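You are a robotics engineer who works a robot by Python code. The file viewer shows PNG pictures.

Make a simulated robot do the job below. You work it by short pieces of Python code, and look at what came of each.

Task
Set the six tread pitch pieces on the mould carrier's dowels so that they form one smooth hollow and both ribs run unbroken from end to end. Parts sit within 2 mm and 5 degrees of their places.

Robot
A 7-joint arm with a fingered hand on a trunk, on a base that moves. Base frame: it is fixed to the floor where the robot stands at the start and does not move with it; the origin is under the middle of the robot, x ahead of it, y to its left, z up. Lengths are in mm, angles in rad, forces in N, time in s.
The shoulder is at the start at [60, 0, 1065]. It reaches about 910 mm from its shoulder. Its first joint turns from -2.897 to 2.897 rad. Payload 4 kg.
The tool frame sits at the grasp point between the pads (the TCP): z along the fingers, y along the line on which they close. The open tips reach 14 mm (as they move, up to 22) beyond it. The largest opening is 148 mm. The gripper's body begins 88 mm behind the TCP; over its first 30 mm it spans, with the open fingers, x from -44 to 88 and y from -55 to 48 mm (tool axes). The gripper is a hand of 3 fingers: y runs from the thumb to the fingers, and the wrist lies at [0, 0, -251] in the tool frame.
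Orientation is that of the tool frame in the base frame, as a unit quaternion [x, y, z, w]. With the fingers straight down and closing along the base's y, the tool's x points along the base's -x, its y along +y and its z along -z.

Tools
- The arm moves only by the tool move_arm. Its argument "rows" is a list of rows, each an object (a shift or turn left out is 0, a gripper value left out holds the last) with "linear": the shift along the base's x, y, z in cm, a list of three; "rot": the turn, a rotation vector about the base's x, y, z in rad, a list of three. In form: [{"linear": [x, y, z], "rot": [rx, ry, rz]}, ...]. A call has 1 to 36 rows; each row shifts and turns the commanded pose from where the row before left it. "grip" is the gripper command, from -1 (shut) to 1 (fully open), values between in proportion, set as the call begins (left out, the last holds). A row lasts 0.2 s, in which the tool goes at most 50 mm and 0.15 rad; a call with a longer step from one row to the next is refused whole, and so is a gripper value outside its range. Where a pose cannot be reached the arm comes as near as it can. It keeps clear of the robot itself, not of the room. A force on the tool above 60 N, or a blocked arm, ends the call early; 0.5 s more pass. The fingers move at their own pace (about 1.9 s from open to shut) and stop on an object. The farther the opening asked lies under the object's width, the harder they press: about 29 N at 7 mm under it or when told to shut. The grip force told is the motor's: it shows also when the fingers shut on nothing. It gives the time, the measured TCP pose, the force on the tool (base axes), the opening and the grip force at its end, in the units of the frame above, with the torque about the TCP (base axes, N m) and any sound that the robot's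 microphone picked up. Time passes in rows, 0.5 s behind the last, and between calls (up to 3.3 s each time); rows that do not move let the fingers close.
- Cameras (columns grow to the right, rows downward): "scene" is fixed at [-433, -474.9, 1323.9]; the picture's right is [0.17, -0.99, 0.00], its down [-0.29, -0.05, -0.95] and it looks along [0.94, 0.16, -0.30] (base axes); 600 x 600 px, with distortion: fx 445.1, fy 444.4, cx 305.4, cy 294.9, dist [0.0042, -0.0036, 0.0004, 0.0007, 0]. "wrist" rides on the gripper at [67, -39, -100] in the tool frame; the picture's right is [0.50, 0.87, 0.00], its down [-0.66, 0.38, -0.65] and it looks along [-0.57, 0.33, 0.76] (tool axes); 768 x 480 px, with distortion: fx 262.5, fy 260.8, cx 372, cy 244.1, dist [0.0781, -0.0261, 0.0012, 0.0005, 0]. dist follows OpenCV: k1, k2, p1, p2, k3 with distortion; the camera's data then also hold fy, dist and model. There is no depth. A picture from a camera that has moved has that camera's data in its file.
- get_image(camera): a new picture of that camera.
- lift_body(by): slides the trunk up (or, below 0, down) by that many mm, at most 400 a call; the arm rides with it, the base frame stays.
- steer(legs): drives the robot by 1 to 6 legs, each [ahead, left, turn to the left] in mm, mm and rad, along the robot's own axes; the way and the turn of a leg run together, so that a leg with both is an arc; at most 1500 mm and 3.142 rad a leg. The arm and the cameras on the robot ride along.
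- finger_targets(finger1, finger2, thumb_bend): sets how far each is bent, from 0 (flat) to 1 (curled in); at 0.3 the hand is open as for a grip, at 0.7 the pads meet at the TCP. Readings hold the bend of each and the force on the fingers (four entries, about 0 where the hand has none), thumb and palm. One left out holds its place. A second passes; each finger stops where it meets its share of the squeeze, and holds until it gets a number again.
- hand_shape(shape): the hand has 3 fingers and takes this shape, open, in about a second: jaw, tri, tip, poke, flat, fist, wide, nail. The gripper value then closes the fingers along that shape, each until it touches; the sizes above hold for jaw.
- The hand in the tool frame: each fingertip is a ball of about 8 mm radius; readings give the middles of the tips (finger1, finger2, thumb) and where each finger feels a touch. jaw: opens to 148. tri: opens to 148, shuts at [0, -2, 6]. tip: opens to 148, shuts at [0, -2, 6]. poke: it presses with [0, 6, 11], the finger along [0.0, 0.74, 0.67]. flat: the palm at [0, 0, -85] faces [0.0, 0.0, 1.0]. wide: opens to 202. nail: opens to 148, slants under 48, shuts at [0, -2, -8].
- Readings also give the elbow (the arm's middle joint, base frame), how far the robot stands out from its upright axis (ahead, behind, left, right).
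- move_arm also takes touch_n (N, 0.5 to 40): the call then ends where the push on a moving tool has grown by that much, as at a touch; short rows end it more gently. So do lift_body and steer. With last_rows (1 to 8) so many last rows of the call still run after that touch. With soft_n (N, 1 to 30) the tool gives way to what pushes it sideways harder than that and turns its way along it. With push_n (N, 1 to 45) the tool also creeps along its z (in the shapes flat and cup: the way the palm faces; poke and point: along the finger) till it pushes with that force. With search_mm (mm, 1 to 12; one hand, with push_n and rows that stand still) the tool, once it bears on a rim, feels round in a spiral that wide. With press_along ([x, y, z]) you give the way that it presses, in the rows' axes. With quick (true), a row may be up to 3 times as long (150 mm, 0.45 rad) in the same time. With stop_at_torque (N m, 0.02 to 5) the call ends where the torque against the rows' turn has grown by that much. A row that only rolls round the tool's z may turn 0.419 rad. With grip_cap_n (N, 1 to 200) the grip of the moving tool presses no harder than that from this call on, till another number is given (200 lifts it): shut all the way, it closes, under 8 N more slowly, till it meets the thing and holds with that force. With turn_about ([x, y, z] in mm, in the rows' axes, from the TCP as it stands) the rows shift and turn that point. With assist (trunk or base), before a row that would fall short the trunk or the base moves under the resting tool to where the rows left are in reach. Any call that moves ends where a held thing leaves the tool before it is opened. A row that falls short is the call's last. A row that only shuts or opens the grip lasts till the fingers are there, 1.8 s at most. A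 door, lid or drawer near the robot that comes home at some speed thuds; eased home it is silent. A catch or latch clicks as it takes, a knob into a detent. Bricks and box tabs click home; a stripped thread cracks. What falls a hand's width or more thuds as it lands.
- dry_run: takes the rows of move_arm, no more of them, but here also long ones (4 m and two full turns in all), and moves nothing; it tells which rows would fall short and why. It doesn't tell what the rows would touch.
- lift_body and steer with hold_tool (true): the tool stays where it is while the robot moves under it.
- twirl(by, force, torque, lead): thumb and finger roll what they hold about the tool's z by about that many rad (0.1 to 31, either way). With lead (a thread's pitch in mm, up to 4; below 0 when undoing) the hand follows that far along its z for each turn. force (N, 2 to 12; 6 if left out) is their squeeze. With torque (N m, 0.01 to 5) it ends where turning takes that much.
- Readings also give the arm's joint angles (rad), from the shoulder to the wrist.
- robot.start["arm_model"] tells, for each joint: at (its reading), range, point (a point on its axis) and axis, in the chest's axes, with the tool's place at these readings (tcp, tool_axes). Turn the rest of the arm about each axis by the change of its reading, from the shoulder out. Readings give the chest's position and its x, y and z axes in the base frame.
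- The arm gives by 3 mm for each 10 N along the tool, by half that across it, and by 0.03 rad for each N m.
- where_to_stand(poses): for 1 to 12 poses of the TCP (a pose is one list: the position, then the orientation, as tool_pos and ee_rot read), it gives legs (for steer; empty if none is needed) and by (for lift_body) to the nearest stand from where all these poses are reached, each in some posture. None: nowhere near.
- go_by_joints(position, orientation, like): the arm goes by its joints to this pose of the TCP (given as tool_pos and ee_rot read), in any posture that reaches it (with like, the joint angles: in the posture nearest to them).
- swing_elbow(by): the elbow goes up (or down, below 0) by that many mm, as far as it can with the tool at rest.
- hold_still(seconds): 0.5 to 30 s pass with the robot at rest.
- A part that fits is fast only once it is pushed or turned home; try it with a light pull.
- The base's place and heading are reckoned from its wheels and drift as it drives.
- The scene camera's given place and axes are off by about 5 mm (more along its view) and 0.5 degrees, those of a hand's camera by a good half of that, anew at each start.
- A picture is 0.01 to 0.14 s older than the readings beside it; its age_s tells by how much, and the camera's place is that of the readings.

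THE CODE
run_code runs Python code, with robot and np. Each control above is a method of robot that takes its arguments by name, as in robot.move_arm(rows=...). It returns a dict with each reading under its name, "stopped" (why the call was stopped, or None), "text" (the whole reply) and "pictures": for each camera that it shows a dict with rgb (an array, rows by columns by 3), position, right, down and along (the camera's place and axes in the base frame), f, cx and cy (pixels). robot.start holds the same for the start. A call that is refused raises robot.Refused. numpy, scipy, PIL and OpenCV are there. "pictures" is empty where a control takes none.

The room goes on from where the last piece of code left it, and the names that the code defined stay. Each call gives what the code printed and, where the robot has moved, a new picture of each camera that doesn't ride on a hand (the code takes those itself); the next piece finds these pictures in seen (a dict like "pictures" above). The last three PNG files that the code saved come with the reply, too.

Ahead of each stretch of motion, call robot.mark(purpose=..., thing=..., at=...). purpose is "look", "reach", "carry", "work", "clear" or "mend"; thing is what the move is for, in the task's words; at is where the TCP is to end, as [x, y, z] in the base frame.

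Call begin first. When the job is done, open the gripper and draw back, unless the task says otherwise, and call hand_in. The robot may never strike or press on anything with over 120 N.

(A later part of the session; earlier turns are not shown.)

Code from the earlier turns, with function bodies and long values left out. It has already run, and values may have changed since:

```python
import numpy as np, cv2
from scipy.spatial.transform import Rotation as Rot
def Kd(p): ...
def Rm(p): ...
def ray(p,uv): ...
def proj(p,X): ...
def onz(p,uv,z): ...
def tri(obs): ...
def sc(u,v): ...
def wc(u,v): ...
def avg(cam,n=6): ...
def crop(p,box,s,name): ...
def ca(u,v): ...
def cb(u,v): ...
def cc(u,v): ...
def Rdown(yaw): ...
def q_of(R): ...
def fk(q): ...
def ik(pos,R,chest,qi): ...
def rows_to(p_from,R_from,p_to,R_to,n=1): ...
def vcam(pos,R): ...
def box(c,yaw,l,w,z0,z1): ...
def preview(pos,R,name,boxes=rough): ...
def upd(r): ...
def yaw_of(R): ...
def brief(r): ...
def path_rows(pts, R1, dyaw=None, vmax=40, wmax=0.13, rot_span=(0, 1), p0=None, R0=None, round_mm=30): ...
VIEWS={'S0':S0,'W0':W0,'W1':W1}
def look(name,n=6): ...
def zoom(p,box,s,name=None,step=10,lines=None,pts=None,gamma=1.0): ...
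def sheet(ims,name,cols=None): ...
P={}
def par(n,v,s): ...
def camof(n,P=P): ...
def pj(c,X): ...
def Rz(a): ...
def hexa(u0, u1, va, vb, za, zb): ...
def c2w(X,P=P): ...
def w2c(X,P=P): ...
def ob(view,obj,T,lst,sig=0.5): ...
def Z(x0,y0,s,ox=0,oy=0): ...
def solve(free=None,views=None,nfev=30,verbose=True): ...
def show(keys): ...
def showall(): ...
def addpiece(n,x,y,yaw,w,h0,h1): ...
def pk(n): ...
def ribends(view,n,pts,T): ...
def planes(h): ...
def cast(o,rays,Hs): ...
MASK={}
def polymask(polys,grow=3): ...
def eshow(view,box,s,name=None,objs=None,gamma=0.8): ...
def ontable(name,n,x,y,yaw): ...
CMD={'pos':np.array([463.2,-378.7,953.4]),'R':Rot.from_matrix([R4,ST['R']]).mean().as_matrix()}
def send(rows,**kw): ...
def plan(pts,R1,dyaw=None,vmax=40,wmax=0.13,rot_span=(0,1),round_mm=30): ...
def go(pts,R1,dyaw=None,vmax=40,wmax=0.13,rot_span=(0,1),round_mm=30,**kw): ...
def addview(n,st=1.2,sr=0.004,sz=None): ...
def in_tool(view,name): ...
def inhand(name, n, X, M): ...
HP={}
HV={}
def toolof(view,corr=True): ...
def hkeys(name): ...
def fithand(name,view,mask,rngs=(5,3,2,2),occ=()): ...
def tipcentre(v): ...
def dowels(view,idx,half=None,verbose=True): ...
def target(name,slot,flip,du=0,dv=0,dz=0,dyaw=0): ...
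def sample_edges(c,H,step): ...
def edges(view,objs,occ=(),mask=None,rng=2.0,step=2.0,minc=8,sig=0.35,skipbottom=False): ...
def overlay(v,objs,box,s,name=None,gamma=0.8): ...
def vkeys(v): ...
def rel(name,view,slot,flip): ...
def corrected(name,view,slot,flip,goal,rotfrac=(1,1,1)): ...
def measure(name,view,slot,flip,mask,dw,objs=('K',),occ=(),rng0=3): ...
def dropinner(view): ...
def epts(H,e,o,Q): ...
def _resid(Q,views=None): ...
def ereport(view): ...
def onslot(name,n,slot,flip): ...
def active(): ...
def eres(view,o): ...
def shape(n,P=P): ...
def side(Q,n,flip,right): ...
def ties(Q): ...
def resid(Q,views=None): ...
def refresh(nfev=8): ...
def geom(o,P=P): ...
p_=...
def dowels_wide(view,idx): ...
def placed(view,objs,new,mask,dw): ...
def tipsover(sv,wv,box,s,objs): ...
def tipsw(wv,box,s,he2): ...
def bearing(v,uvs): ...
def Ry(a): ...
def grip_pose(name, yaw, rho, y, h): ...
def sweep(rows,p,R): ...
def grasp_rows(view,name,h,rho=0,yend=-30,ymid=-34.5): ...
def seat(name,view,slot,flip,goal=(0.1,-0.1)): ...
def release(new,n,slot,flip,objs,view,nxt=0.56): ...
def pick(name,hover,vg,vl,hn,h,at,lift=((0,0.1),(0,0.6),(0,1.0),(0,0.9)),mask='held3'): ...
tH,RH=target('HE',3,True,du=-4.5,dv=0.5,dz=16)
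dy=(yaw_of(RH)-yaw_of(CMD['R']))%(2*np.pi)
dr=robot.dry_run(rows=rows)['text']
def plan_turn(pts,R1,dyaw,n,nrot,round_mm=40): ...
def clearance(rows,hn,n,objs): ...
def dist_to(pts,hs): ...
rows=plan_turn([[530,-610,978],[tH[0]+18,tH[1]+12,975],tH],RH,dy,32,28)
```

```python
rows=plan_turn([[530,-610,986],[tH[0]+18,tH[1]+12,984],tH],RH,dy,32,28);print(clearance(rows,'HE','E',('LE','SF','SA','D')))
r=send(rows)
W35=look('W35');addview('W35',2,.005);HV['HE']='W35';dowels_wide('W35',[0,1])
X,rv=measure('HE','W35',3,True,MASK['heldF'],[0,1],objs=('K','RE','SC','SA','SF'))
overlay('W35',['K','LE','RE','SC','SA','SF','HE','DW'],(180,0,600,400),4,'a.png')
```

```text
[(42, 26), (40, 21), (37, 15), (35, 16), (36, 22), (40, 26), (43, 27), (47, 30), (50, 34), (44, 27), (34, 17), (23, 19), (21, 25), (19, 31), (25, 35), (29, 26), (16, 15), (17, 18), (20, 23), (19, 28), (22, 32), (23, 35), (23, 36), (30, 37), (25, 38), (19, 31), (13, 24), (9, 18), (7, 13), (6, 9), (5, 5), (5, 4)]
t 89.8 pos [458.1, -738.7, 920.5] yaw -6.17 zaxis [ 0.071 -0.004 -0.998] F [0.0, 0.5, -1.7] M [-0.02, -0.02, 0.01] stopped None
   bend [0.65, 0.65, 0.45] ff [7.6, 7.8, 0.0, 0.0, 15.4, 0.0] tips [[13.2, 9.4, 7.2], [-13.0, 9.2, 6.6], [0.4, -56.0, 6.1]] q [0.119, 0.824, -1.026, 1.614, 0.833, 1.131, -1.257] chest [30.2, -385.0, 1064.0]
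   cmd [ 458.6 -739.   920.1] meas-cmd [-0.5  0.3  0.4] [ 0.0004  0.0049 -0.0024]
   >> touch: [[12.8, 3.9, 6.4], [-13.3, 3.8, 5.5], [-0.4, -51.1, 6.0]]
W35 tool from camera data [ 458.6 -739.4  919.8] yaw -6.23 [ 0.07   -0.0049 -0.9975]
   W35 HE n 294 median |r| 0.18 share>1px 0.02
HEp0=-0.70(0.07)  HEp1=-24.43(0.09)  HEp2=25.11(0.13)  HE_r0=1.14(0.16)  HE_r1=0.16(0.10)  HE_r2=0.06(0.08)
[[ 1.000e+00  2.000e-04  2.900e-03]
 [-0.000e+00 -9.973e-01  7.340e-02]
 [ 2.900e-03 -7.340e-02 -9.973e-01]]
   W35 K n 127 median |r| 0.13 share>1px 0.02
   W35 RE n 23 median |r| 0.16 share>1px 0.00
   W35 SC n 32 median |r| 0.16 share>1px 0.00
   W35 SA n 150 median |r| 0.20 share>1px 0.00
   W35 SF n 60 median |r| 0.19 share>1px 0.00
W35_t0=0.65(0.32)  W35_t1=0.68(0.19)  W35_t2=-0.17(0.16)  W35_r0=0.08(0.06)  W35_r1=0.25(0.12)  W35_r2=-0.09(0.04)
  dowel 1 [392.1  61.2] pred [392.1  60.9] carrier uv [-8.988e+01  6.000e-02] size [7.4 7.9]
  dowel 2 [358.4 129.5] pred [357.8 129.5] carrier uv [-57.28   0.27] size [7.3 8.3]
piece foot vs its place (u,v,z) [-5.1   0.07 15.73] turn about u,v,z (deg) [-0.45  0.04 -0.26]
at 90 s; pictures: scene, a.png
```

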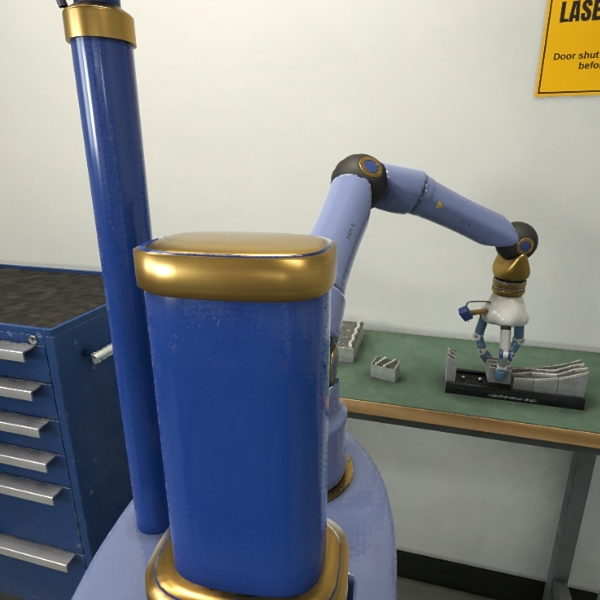

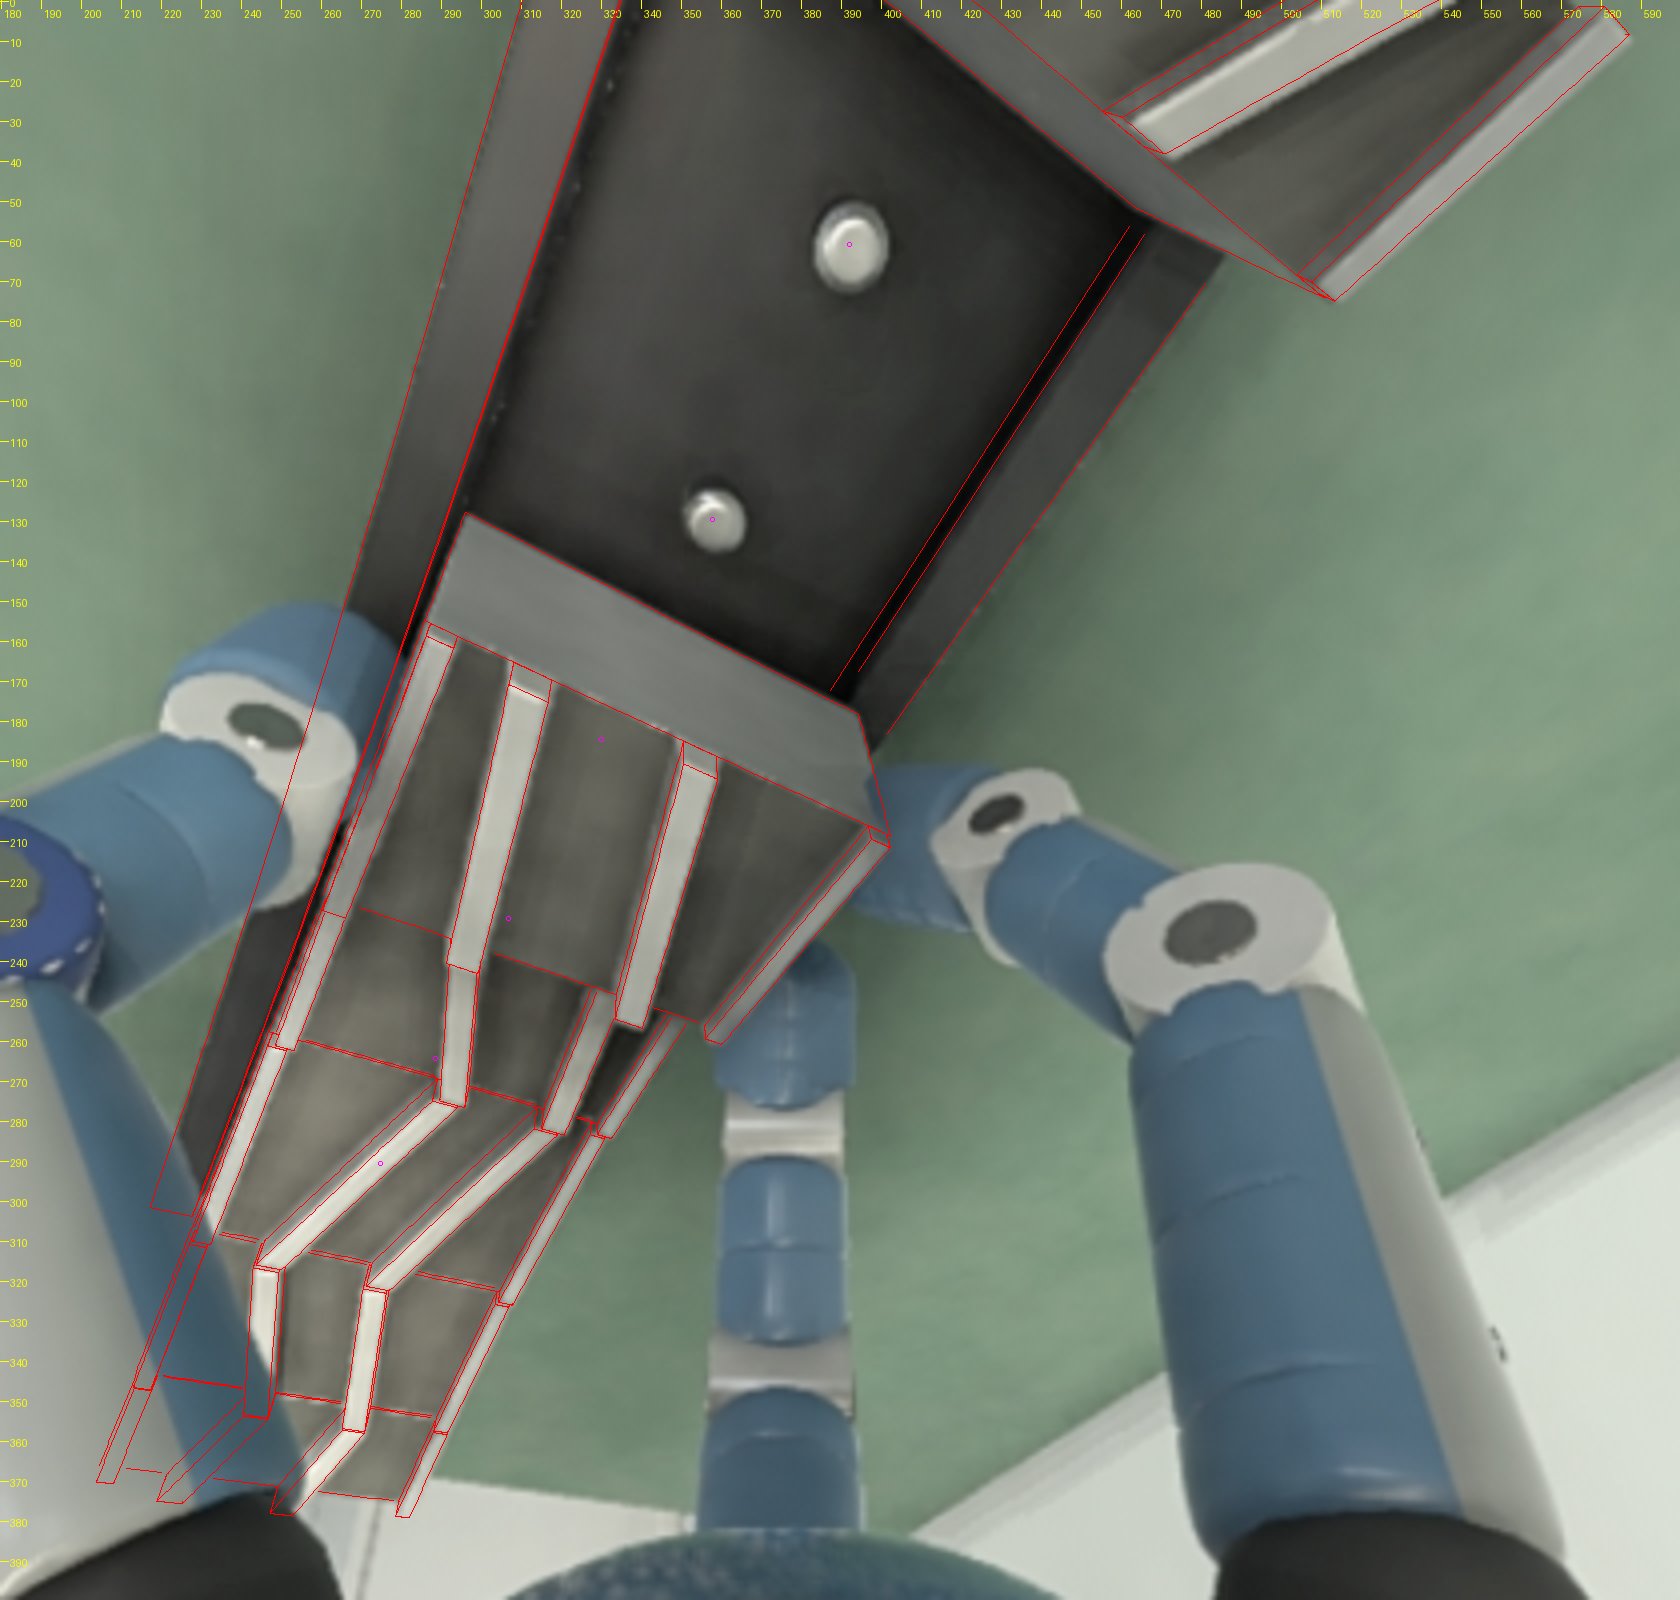

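```python
OB3=('K','LE','RE','SC','SA','SF')
t2,R2=corrected('HE','W35',3,True,(0.0,0,9.0),(0.7,0.7,1))
r=go([t2],R2,vmax=4,touch_n=4)
W36=look('W36');addview('W36',2,.005);HV['HE']='W36';dowels_wide('W36',[0,1])
X,rv=measure('HE','W36',3,True,MASK['heldF'],[0,1],objs=OB3)
if np.hypot(X[0],X[1])<1.3 and not r['stopped']:
    ok=seat('HE','W36',3,True)
    W37=look('W37');addview('W37',2,.005);HV['HE']='W37';dowels_wide('W37',[0,1])
    X,rv=measure('HE','W37',3,True,MASK['heldF'],[0,1],objs=OB3)
    zoom(W37,(200,0,550,400),3,'a.png',gamma=.8)
```

```text
piece foot vs its place (u,v,z) [-5.1   0.07 15.73] turn about u,v,z (deg) [-0.45  0.04 -0.26]
t 90.7 pos [458.6, -743.1, 912.7] yaw -5.78 zaxis [ 0.078  0.    -0.997] F [1.0, 0.6, -1.3] M [-0.04, -0.03, -0.01] stopped None
   bend [0.65, 0.65, 0.45] ff [7.7, 7.6, 0.0, 0.0, 15.6, 0.0] tips [[13.2, 9.4, 7.2], [-13.0, 9.2, 6.6], [0.4, -56.0, 6.1]] q [0.141, 0.831, -1.007, 1.607, 0.845, 1.122, -1.279] chest [30.3, -385.0, 1064.0]
   cmd [ 457.9 -743.9  913.5] meas-cmd [ 0.7  0.8 -0.8] [0.0051 0.003  0.0002]
   >> touch: [[13.1, 4.5, 5.9], [-12.8, 4.7, 6.0], [-0.2, -50.6, 5.9]]
W36 tool from camera data [ 459.2 -743.7  913.4] yaw -5.74 [ 0.0783 -0.0014 -0.9969]
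   W36 HE n 298 median |r| 0.17 share>1px 0.01
HEp0=-0.69(0.07)  HEp1=-24.43(0.09)  HEp2=25.09(0.13)  HE_r0=1.14(0.16)  HE_r1=0.10(0.10)  HE_r2=0.01(0.08)
[[ 1.000e+00 -6.000e-04  4.100e-03]
 [-9.000e-04 -9.973e-01  7.330e-02]
 [ 4.000e-03 -7.330e-02 -9.973e-01]]
   W36 K n 128 median |r| 0.18 share>1px 0.00
   W36 LE n 153 median |r| 0.16 share>1px 0.01
   W36 RE n 16 median |r| 0.28 share>1px 0.00
   W36 SC n 31 median |r| 0.22 share>1px 0.00
   W36 SA n 171 median |r| 0.24 share>1px 0.02
   W36 SF n 99 median |r| 0.25 share>1px 0.00
W36_t0=-1.36(0.13)  W36_t1=-0.03(0.10)  W36_t2=0.23(0.08)  W36_r0=0.03(0.04)  W36_r1=-0.27(0.05)  W36_r2=0.07(0.02)
  dowel 1 [400.   49.8] pred [400.2  49.8] carrier uv [-89.95  -0.1 ] size [7.7 7.6]
  dowel 2 [361.9 123.8] pred [362.1 123.8] carrier uv [-57.11  -0.06] size [7.9 8.1]
piece foot vs its place (u,v,z) [-0.01  0.86  9.83] turn about u,v,z (deg) [0.54 0.2  0.45]
piece foot vs its place (u,v,z) [-0.01  0.86  9.83] turn about u,v,z (deg) [0.54 0.2  0.45]
piece foot vs its place (u,v,z) [-0.01  0.86  9.83] turn about u,v,z (deg) [0.54 0.2  0.45]
piece foot vs its place (u,v,z) [-0.01  0.86  9.83] turn about u,v,z (deg) [0.54 0.2  0.45]
t 92.0 pos [457.8, -742.9, 906.6] yaw -6.25 zaxis [ 0.08  -0.009 -0.997] F [0.7, 0.8, -1.8] M [0.02, -0.06, 0.0] stopped None
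   bend [0.65, 0.65, 0.45] ff [8.1, 8.1, 0.0, 0.0, 15.1, 0.0] tips [[13.2, 9.4, 7.2], [-13.0, 9.2, 6.6], [0.4, -56.0, 6.1]] q [0.14, 0.834, -1.002, 1.628, 0.855, 1.094, -1.283] chest [30.2, -384.9, 1064.0]
   cmd [ 456.9 -744.1  906.6] meas-cmd [ 0.9  1.2 -0. ] [-0.0032  0.0006 -0.0007]
   >> touch: [[12.9, 5.0, 6.3], [-12.7, 4.3, 5.8], [0.0, -51.1, 6.0]]
t 92.8 pos [457.3, -744.3, 903.3] yaw -6.09 zaxis [ 0.08  -0.009 -0.997] F [2.9, 1.0, 2.5] M [0.03, 0.06, -0.02] stopped None
   bend [0.65, 0.65, 0.45] ff [5.4, 2.1, 0.1, 0.1, 4.7, 0.0] tips [[13.2, 9.4, 7.2], [-13.3, 11.4, 6.9], [-0.7, -56.8, 5.7]] q [0.141, 0.84, -0.997, 1.627, 0.859, 1.089, -1.283] chest [30.3, -384.8, 1064.0]
   cmd [ 456.9 -744.1  902.8] meas-cmd [ 0.4 -0.2  0.5] [-0.0033  0.0006  0.0021]
   >> touch: [[13.5, 5.0, 5.9], [-14.0, 4.4, 5.3], [0.6, -51.2, 5.7]]
W37 tool from camera data [ 457.1 -743.6  903.4] yaw -6.23 [ 0.0799 -0.0112 -0.9967]
   W37 HE n 286 median |r| 0.16 share>1px 0.01
HEp0=-0.66(0.08)  HEp1=-24.86(0.09)  HEp2=24.65(0.15)  HE_r0=1.59(0.16)  HE_r1=0.57(0.11)  HE_r2=-0.20(0.08)
[[ 1.     -0.0049 -0.0039]
 [-0.0046 -0.9967  0.0812]
 [-0.0043 -0.0812 -0.9967]]
   W37 K n 128 median |r| 0.13 share>1px 0.00
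   W37 LE n 178 median |r| 0.16 share>1px 0.01
   W37 RE n 13 median |r| 0.63 share>1px 0.08
   W37 SC n 29 median |r| 0.13 share>1px 0.00
   W37 SA n 165 median |r| 0.28 share>1px 0.01
   W37 SF n 116 median |r| 0.37 share>1px 0.00
W37_t0=0.12(0.12)  W37_t1=-0.25(0.08)  W37_t2=0.24(0.07)  W37_r0=0.03(0.03)  W37_r1=-0.25(0.05)  W37_r2=0.07(0.02)
  dowel 1 [404.8  53.8] pred [404.7  53.5] carrier uv [-8.99e+01  8.00e-02] size [7.8 7.9]
  dowel 2 [363.9 131.9] pred [364.  131.6] carrier uv [-5.699e+01  4.000e-02] size [8.  8.2]
piece foot vs its place (u,v,z) [ 0.23 -0.18  0.2 ] turn about u,v,z (deg) [0.22 0.15 0.17]
at 93 s; pictures: scene, a.png
```

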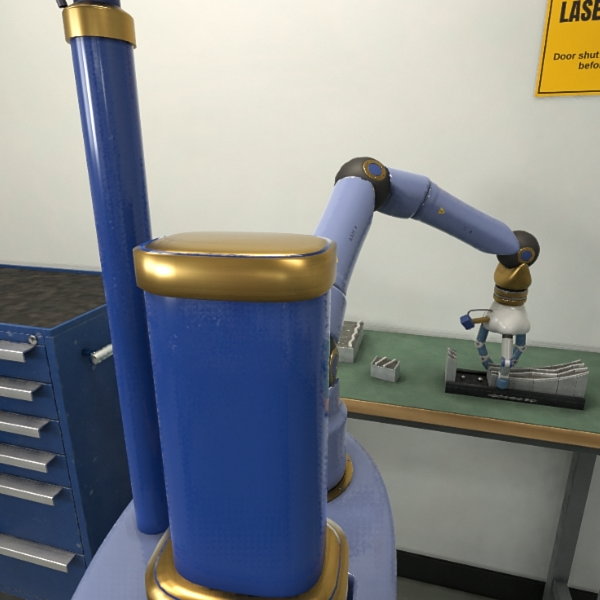

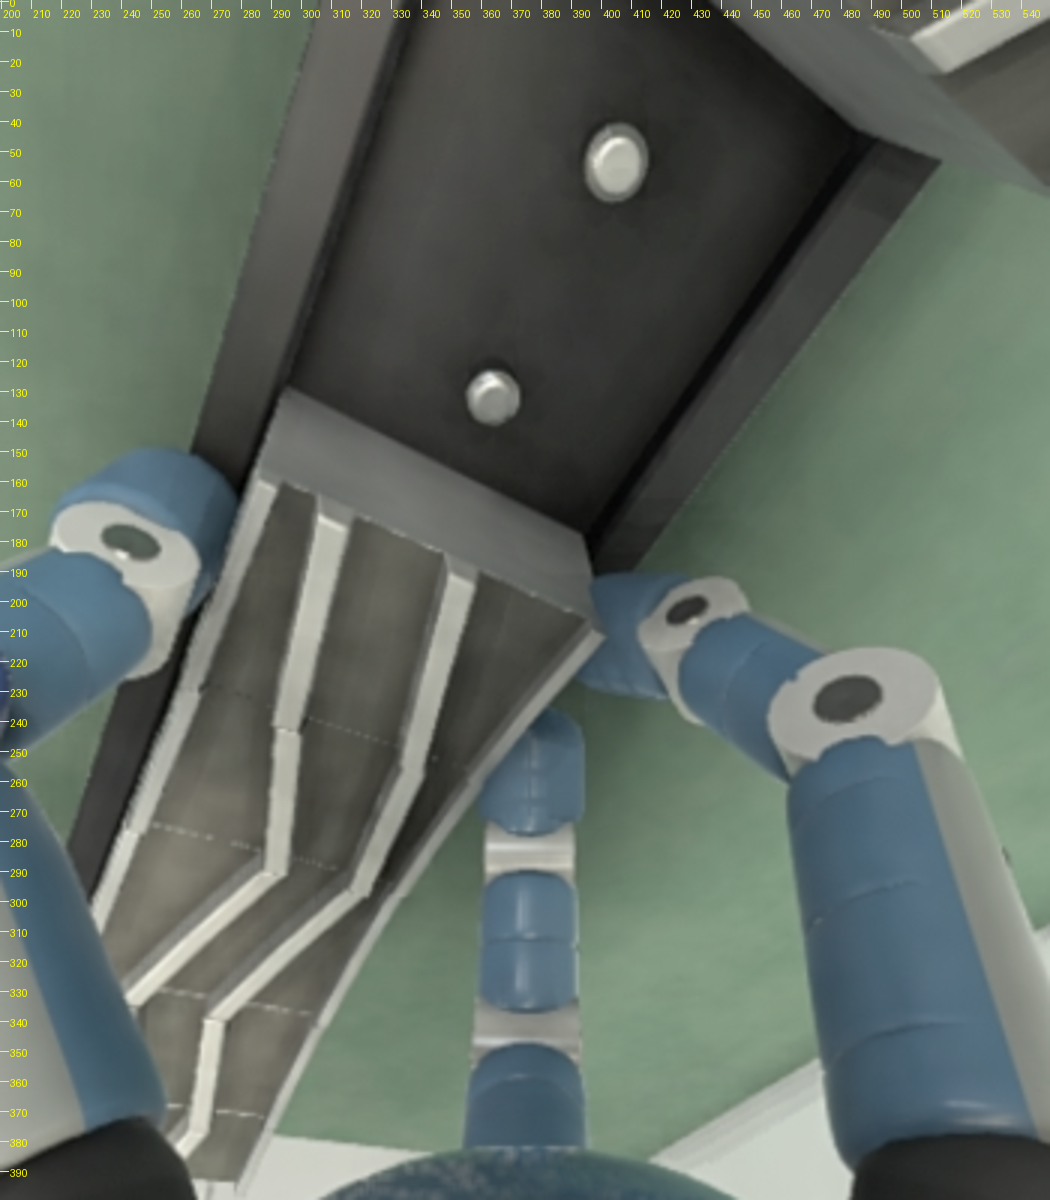

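```python
release('SE','E',3,True,['K','LE','RE','SC','SA','SF'],'W38')
zoom(VIEWS['W38'],(150,0,600,400),3,'b.png',gamma=.8)
yawD=P['Dyaw']-np.pi/2;tD,RD=grip_pose('D',yawD,0,-33,66);dyD=(yawD-yaw_of(CMD['R'])+np.pi)%(2*np.pi)-np.pi
rows2=plan([[460,-718,980],[449,-575,978],tD],RD,dyaw=dyD,vmax=36,wmax=.145,rot_span=(.05,.92),round_mm=35)
print(np.degrees(dyD),tD,len(rows2),robot.dry_run(rows=rows2+[{'linear':[0,0,-4.2]}])['text'])
def clear_empty(rows,objs):
    p_,R_=CMD['pos'].copy(),CMD['R'].copy();obst=[h for o in objs for h in geom(o)];out=[]
    tips=np.array([[0,-78,6],[29,17,6],[-29,17,6],[38,22,-12],[-38,22,-12],[0,-72,-17]])
    for w in rows:
        p_=p_+10*np.array(w['linear']);R_=Rot.from_rotvec(w['rot']).as_matrix()@R_;out.append(round(dist_to(tips@R_.T+p_,obst)-10))
    return out
print(clear_empty(rows2,['LE','SE','SF','D']))
```

```text
t 94.0 pos [455.4, -744.6, 904.2] yaw -6.09 zaxis [ 0.08  -0.009 -0.997] F [0.0, -1.3, -0.3] M [-0.01, 0.03, -0.01] stopped None
   bend [0.61, 0.6, 0.39] ff [0.0, 0.0, 0.1, 0.0, 0.1, 0.1] tips [[21.0, 13.9, 6.2], [-21.0, 15.1, 7.2], [0.3, -71.1, 5.7]] q [0.141, 0.84, -0.997, 1.63, 0.859, 1.087, -1.285] chest [30.1, -384.9, 1064.0]
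None []
t 95.3 pos [460.3, -744.4, 948.9] yaw -6.24 zaxis [ 0.082 -0.01  -0.997] F [-0.4, 0.3, -0.1] M [-0.01, -0.03, 0.0] stopped None
   bend [0.56, 0.56, 0.36] ff [0.0, 0.1, 0.0, 0.0, 0.0, 0.1] tips [[29.0, 18.1, 6.5], [-29.3, 17.2, 5.6], [-0.7, -77.2, 5.2]] q [0.115, 0.791, -1.056, 1.576, 0.805, 1.18, -1.237] chest [31.0, -384.3, 1061.5]
   cmd [ 458.9 -744.3  947.8] meas-cmd [ 1.4 -0.1  1.1] [-0.0046 -0.0008 -0.0008]
W38 tool from camera data [ 459.7 -744.6  946.5] yaw -6.19 [ 0.0802 -0.0118 -0.9967]
   W38 K n 142 median |r| 0.15 share>1px 0.01
   W38 LE n 95 median |r| 0.09 share>1px 0.00
   W38 RE n 47 median |r| 0.15 share>1px 0.00
   W38 SC n 55 median |r| 0.15 share>1px 0.00
   W38 SA n 137 median |r| 0.16 share>1px 0.01
   W38 SF n 61 median |r| 0.23 share>1px 0.00
   W38 SE n 236 median |r| 0.14 share>1px 0.00
SEu=0.11(0.09)  SEv=-0.19(0.05)  SEz=0.39(0.26)  SEyaw=0.26(0.10)
-105.14405526562217 [ 445.71781582 -543.42503004  932.83729372] 19 every row is in reach
fingertips at the last pose, as now bent (base frame): [[466.0, -571.0, 886.0], [412.0, -549.0, 886.0], [473.0, -472.0, 887.0]]
[22, 26, 33, 38, 33, 25, 17, 18, 23, 18, 13, 15, 19, 30, 37, 30, 23, 17, 12]
at 95 s; pictures: scene, b.png
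```

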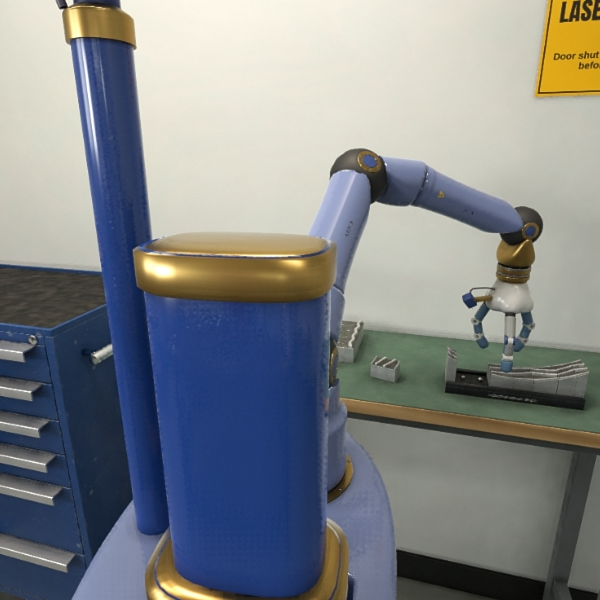

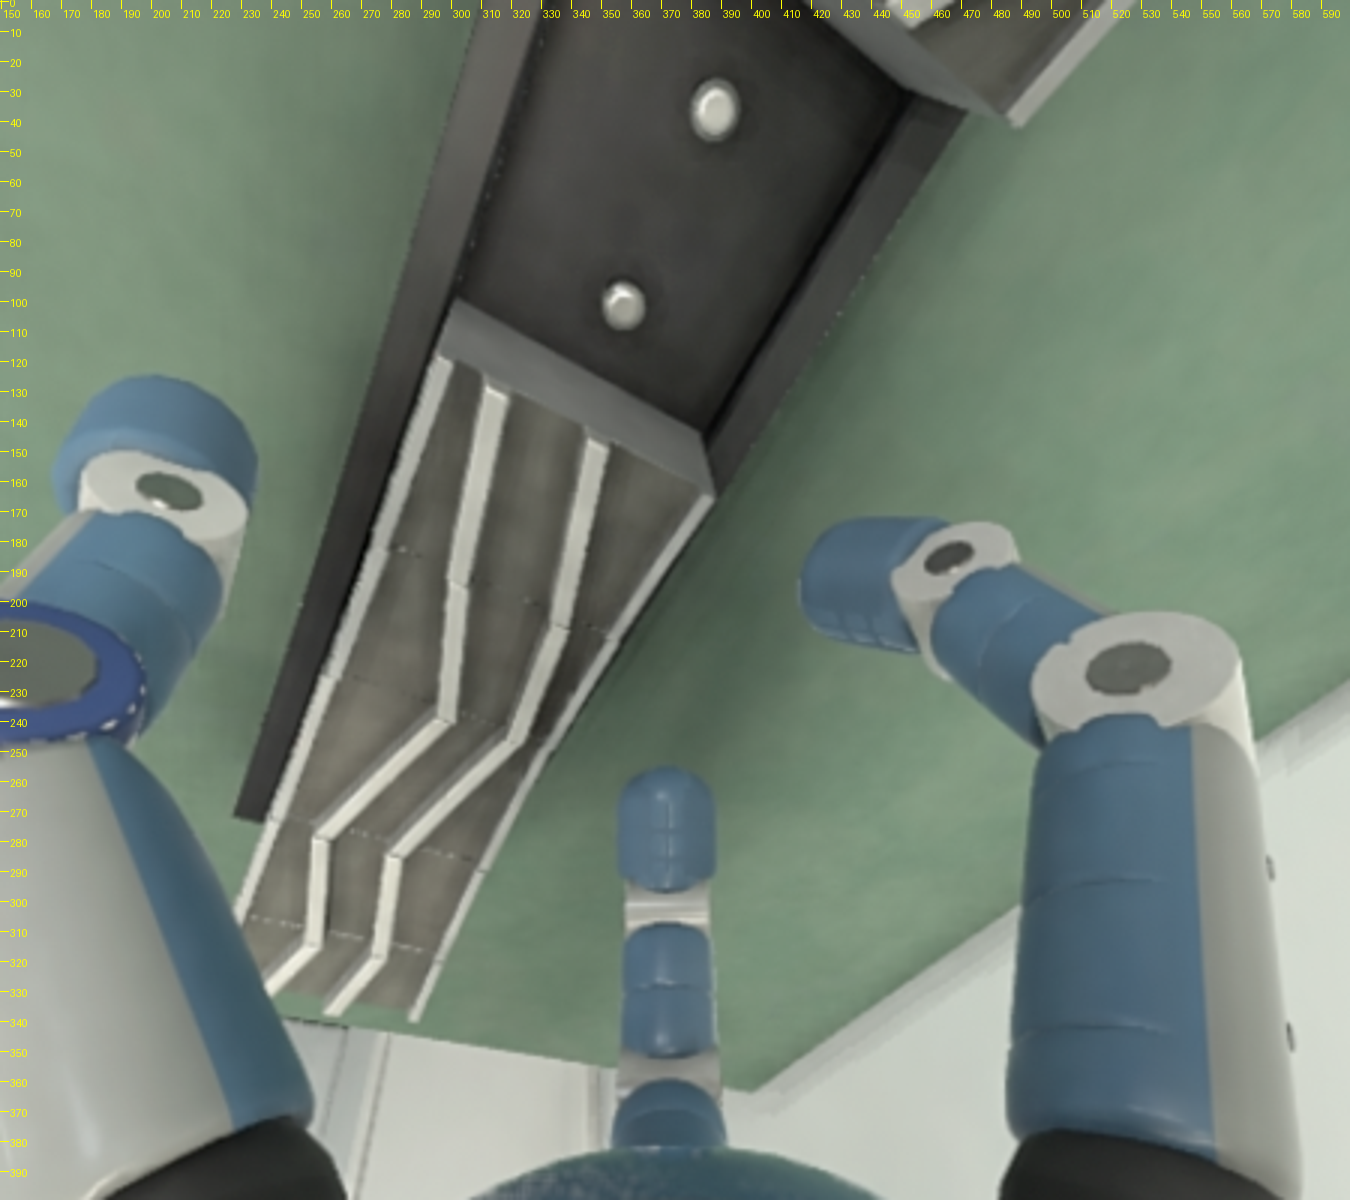

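```python
robot.mark(purpose='reach',thing='tread pitch piece',at=grip_pose('D',yawD,0,-30,22)[0].round(0).tolist())
r=send(rows2)
r=upd(robot.finger_targets(finger1=0.685,finger2=0.685));brief(r)
W39=look('W39');addview('W39',2,.005)
for rg in(4,2.5,2):
    edges('W39',['D'],mask=MASK['pre4'],rng=rg);solve(free=vkeys('W39')+['Dx','Dy','Dyaw'],views=['W39','W2','W3','W4','W25'],verbose=False)
ereport('W39');show(pk('D'));show(vkeys('W39'))
overlay('W39',['D'],(0,0,768,480),2,'a.png')
```

```text
t 99.5 pos [443.6, -544.9, 934.0] yaw -111.43 zaxis [-0.005 -0.003 -1.   ] F [-0.2, -0.6, 0.7] M [0.04, 0.03, 0.0] stopped None
   bend [0.56, 0.56, 0.36] ff [0.1, 0.1, 0.0, 0.0, 0.0, 0.0] tips [[28.7, 17.3, 5.5], [-29.3, 17.2, 5.6], [-0.7, -77.2, 5.2]] q [-0.656, 0.984, -1.566, 2.046, 1.038, 1.309, 0.625] chest [31.0, -384.3, 1061.8]
   cmd [ 445.7 -543.4  932.8] meas-cmd [-2.1 -1.5  1.2] [-0.0032  0.0047 -0.0011]
t 100.7 pos [443.6, -544.8, 934.2] yaw -111.43 zaxis [-0.005 -0.003 -1.   ] F [-0.3, 0.0, 0.1] M [0.03, 0.01, 0.01] stopped None
   bend [0.66, 0.65, 0.36] ff [0.1, 0.0, 0.0, 0.1, 0.1, 0.0] tips [[13.4, 6.5, 6.9], [-12.9, 7.6, 6.8], [-0.7, -77.2, 5.2]] q [-0.654, 0.984, -1.566, 2.044, 1.038, 1.311, 0.623] chest [30.9, -384.2, 1061.8]
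W39 tool from camera data [ 445.4 -543.6  931.9] yaw -111.39 [-0.0014 -0.0012 -1.    ]
   W39 D n 216 median |r| 0.07 share>1px 0.00
Dx=457.74(0.03)  Dy=-512.69(0.03)  Dyaw=-21.37(0.08)  Dw=29.43(0.07)  Dh0=29.47(0.16)  Dh1=35.81(0.16)  Da0=-2.21(0.11)  Da1=-16.93(0.12)  Db0=16.85(0.12)  Db1=5.02(0.12)
W39_t0=-0.17(0.39)  W39_t1=0.64(0.62)  W39_t2=1.01(0.32)  W39_r0=-0.01(0.21)  W39_r1=0.08(0.13)  W39_r2=0.01(0.14)
at 101 s; pictures: scene, a.png
```

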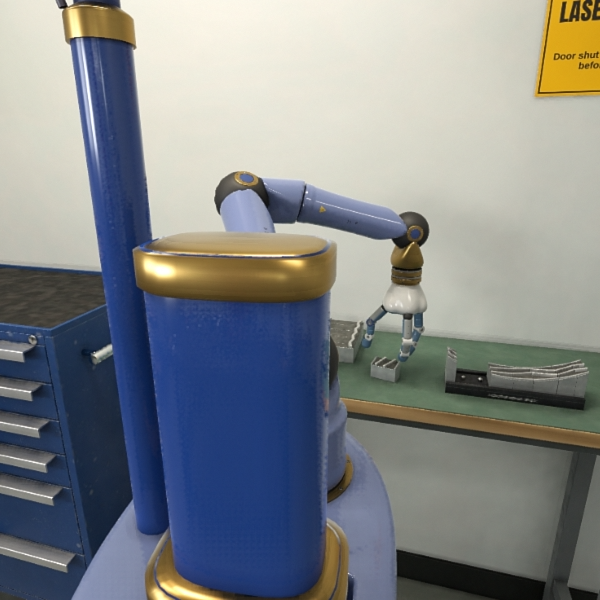

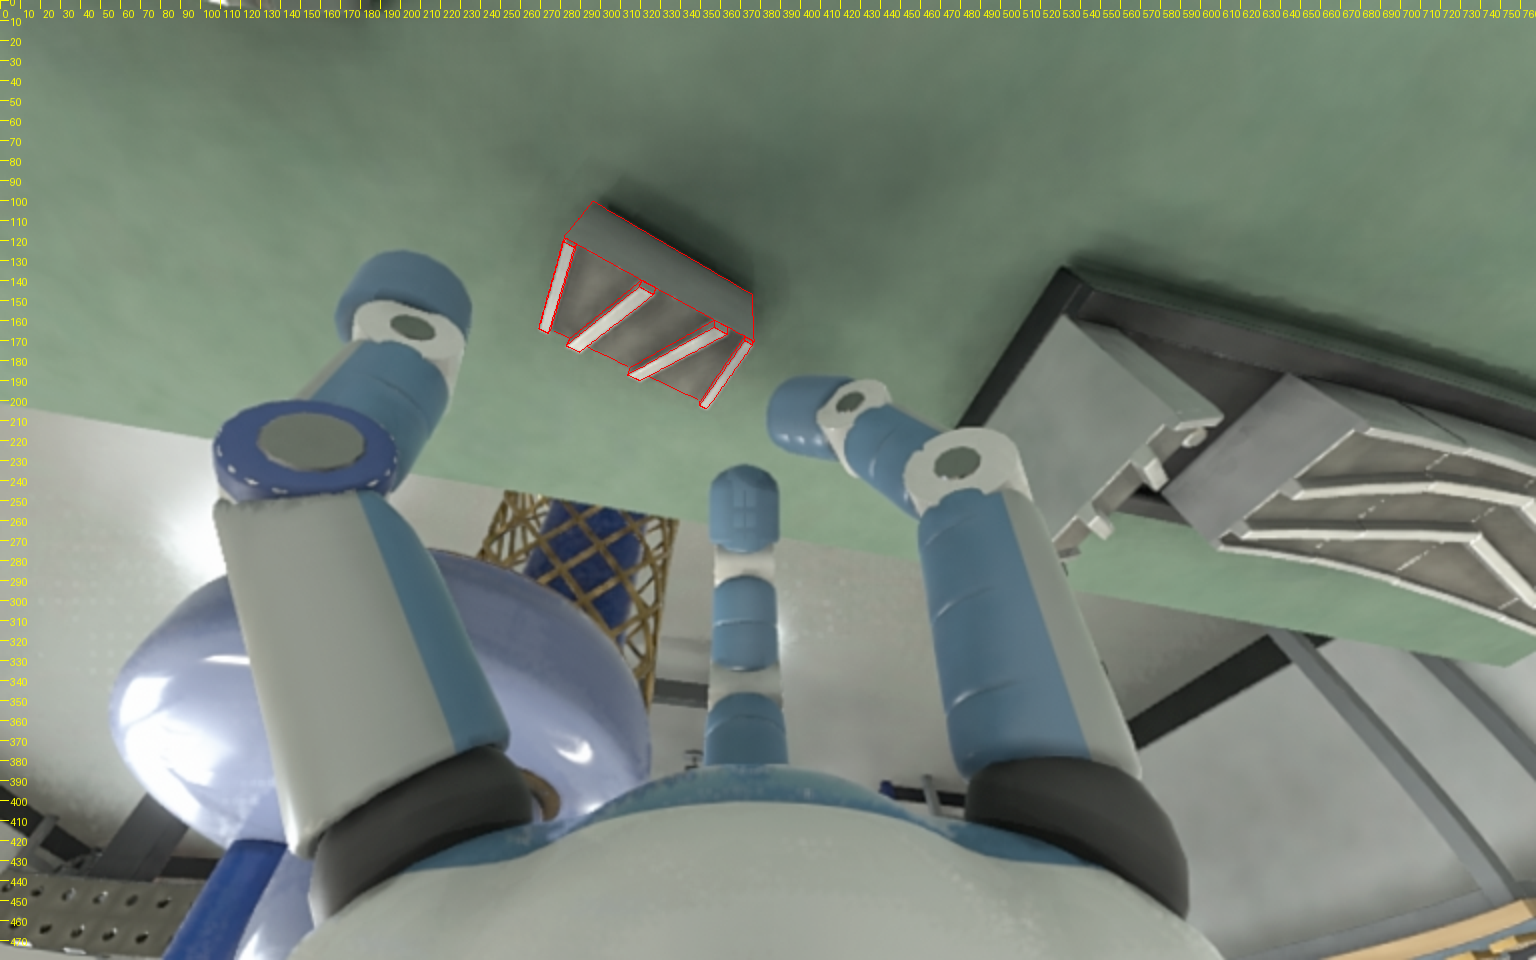

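```python
_gr=grasp_rows
def grasp_rows(view,name,h,rho=0,yend=-31,ymid=-35): return _gr(view,name,h,rho,yend,ymid)
pick('D','W39','W40','W41','HD',22,[462,-709,904])
```

```text
t 103.0 pos [445.7, -542.8, 889.4] yaw -111.43 zaxis [-0.005 -0.003 -1.   ] F [0.3, 0.1, -0.6] M [0.0, 0.02, -0.01] stopped None
   bend [0.68, 0.68, 0.36] ff [0.0, 0.0, 0.0, 0.1, 0.0, 0.0] tips [[10.4, 6.2, 6.1], [-9.9, 5.7, 6.6], [-0.7, -77.2, 5.2]] q [-0.621, 1.044, -1.47, 2.084, 1.14, 1.241, 0.579] chest [31.0, -384.4, 1064.7]
   cmd [ 447.  -542.   888.6] meas-cmd [-1.3 -0.8  0.8] [-0.0046  0.0075 -0.0012]
W40 tool from camera data [ 445.7 -542.6  888.5] yaw -111.32 [-0.0026 -0.0026 -1.    ]
   W40 D n 295 median |r| 0.13 share>1px 0.02
[ -0.1 -31.2  28. ]
tips on piece [[10.5, -37.4, 21.9], [-9.8, -36.9, 21.5], [-0.5, 46.0, 22.7]]
t 104.2 pos [446.1, -542.3, 889.4] yaw -111.43 zaxis [-0.003 -0.004 -1.   ] F [0.0, -0.1, 2.2] M [-0.01, 0.01, -0.02] stopped None
   bend [0.67, 0.67, 0.45] ff [7.4, 7.1, 0.0, 0.0, 14.8, 0.0] tips [[9.4, 9.0, 7.0], [-10.7, 9.6, 7.2], [0.0, -57.4, 7.6]] q [-0.623, 1.044, -1.47, 2.084, 1.14, 1.239, 0.581] chest [31.1, -384.3, 1064.7]
t 105.5 pos [446.4, -542.4, 915.4] yaw -111.32 zaxis [-0.001  0.004 -1.   ] F [-0.2, 0.2, -1.9] M [-0.03, 0.04, 0.06] stopped None
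   bend [0.67, 0.66, 0.45] ff [7.1, 7.4, 0.0, 0.1, 14.4, 0.1] tips [[9.4, 9.0, 7.0], [-9.9, 8.8, 6.9], [0.3, -56.7, 7.0]] q [-0.641, 1.005, -1.52, 2.061, 1.077, 1.281, 0.607] chest [31.2, -384.4, 1064.7]
   cmd [ 447.  -542.   914.6] meas-cmd [-0.6 -0.4  0.8] [0.0029 0.004  0.0008]
   >> touch: [[10.2, 4.0, 7.3], [-9.7, 3.7, 6.5], [0.2, -53.3, 6.9]]
W41 tool from camera data [ 445.9 -541.3  913.2] yaw -111.44 [-0.0027  0.0051 -1.    ]
   W41 HD n 307 median |r| 0.14 share>1px 0.02
HDp0=0.15(0.10)  HDp1=-25.22(0.14)  HDp2=27.41(0.16)  HD_r0=-0.24(0.20)  HD_r1=1.12(0.10)  HD_r2=0.58(0.13)
[[ 0.9997  0.0081 -0.0239]
 [ 0.009  -0.9991  0.0405]
 [-0.0235 -0.0407 -0.9989]]
at 105 s; pictures: scene, a.png
```

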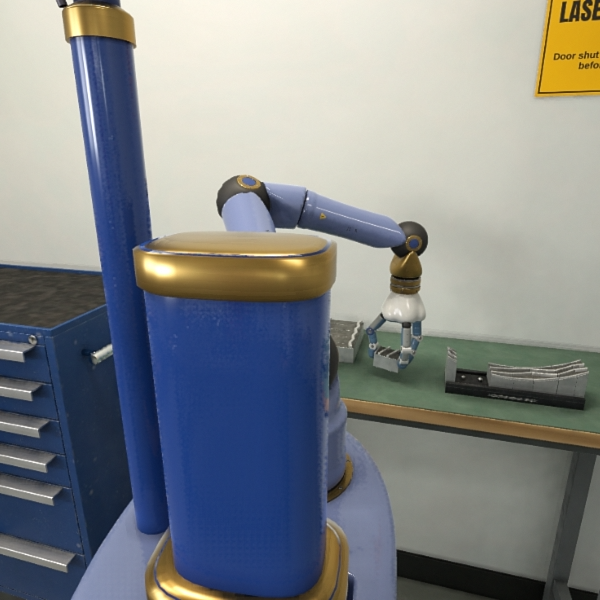

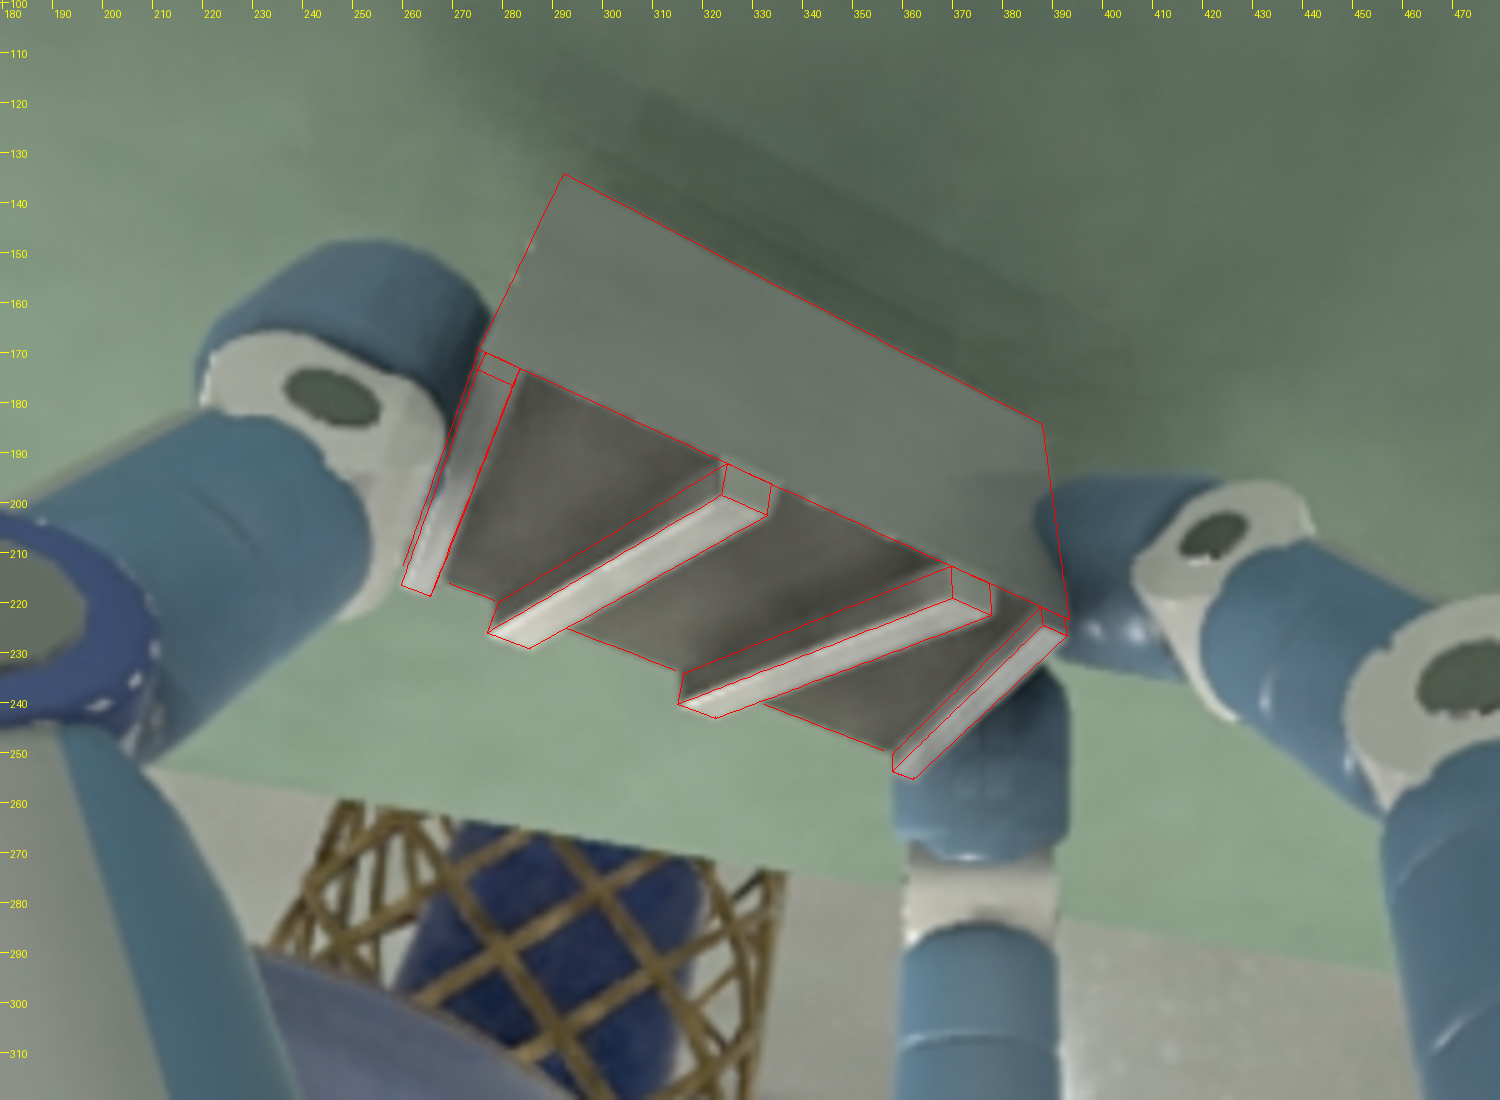

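```python
tH,RH=target('HD',2,True,du=-4.5,dv=0.3,dz=16);dy=(yaw_of(RH)-yaw_of(CMD['R']))%(2*np.pi);print(tH,np.degrees(dy))
rows=plan_turn([[450,-560,990],[tH[0]+1,tH[1]+2,990],tH],RH,dy,21,16,round_mm=28)
dr=robot.dry_run(rows=rows)['text'];cl=clearance(rows,'HD','D',('LE','SE','SF'));print(len(rows),max(np.linalg.norm(w['rot']) for w in rows),dr,cl)
assert 'every row' in dr and min(min(c) for c in cl[:-6])>=12
r=send(rows)
W42=look('W42');addview('W42',2,.005);HV['HD']='W42';dowels_wide('W42',[0])
OB2=('K','LE','RE','SC','SA','SF','SE')
MASK['heldD']=MASK['heldF']|polymask([[(385,195),(425,192),(420,240),(388,232)],[(446,235),(470,218),(470,300),(455,280)]],1)
X,rv=measure('HD','W42',2,True,MASK['heldD'],[0],objs=OB2)
overlay('W42',list(OB2)+['HD','DW'],(180,0,600,400),4,'a.png')
```

```text
[ 464.02331364 -703.3000434   921.3547133 ] 105.82046603457187
21 0.13193876837381802 every row is in reach
fingertips at the last pose, as now bent (base frame): [[474.0, -694.0, 915.0], [472.0, -714.0, 916.0], [407.0, -698.0, 913.0]] [(86, 55), (86, 56), (85, 58), (81, 51), (76, 44), (69, 42), (57, 32), (41, 29), (25, 22), (17, 20), (16, 24), (20, 25), (21, 35), (29, 44), (31, 44), (29, 36), (18, 27), (7, 16), (6, 12), (5, 4), (5, -1)]
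t 110.0 pos [464.0, -704.0, 922.8] yaw -5.49 zaxis [ 0.035 -0.027 -0.999] F [0.5, 0.7, -1.1] M [-0.01, -0.04, -0.01] stopped None
   bend [0.67, 0.66, 0.45] ff [7.1, 7.1, 0.0, 0.0, 14.2, 0.0] tips [[9.4, 9.0, 7.0], [-9.9, 8.8, 6.9], [0.3, -56.7, 7.0]] q [-0.017, 0.792, -1.066, 1.695, 0.791, 1.089, -1.194] chest [31.2, -384.4, 1064.5]
   cmd [ 464.  -703.3  921.4] meas-cmd [-0.  -0.7  1.4] [0.0005 0.0025 0.0009]
   >> touch: [[9.3, 3.6, 6.6], [-10.5, 2.4, 7.8], [-0.2, -52.9, 7.4]]
W42 tool from camera data [ 463.5 -702.7  922. ] yaw -5.55 [ 0.0362 -0.0294 -0.9989]
   W42 HD n 255 median |r| 0.16 share>1px 0.01
HDp0=0.45(0.08)  HDp1=-25.21(0.10)  HDp2=27.27(0.14)  HD_r0=-0.46(0.17)  HD_r1=1.55(0.10)  HD_r2=0.39(0.13)
[[ 0.9995  0.0044 -0.0312]
 [ 0.0056 -0.9993  0.0367]
 [-0.0311 -0.0369 -0.9988]]
   W42 K n 69 median |r| 0.20 share>1px 0.00
   W42 LE n 292 median |r| 0.15 share>1px 0.04
   W42 RE n 6 median |r| 0.33 share>1px 0.17
   W42 SC n 17 median |r| 0.14 share>1px 0.00
   W42 SA n 106 median |r| 0.23 share>1px 0.00
   W42 SF n 60 median |r| 0.23 share>1px 0.00
   W42 SE n 70 median |r| 0.36 share>1px 0.00
W42_t0=-0.22(0.09)  W42_t1=-0.30(0.06)  W42_t2=-0.86(0.07)  W42_r0=-0.08(0.03)  W42_r1=-0.11(0.05)  W42_r2=0.05(0.02)
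  dowel 1 [357.1 131.1] pred [356.8 131.3] carrier uv [-90.19   0.1 ] size [7.4 8.2]
piece foot vs its place (u,v,z) [-4.88 -0.22 16.14] turn about u,v,z (deg) [0.24 0.25 0.25]
at 110 s; pictures: scene, a.png
```

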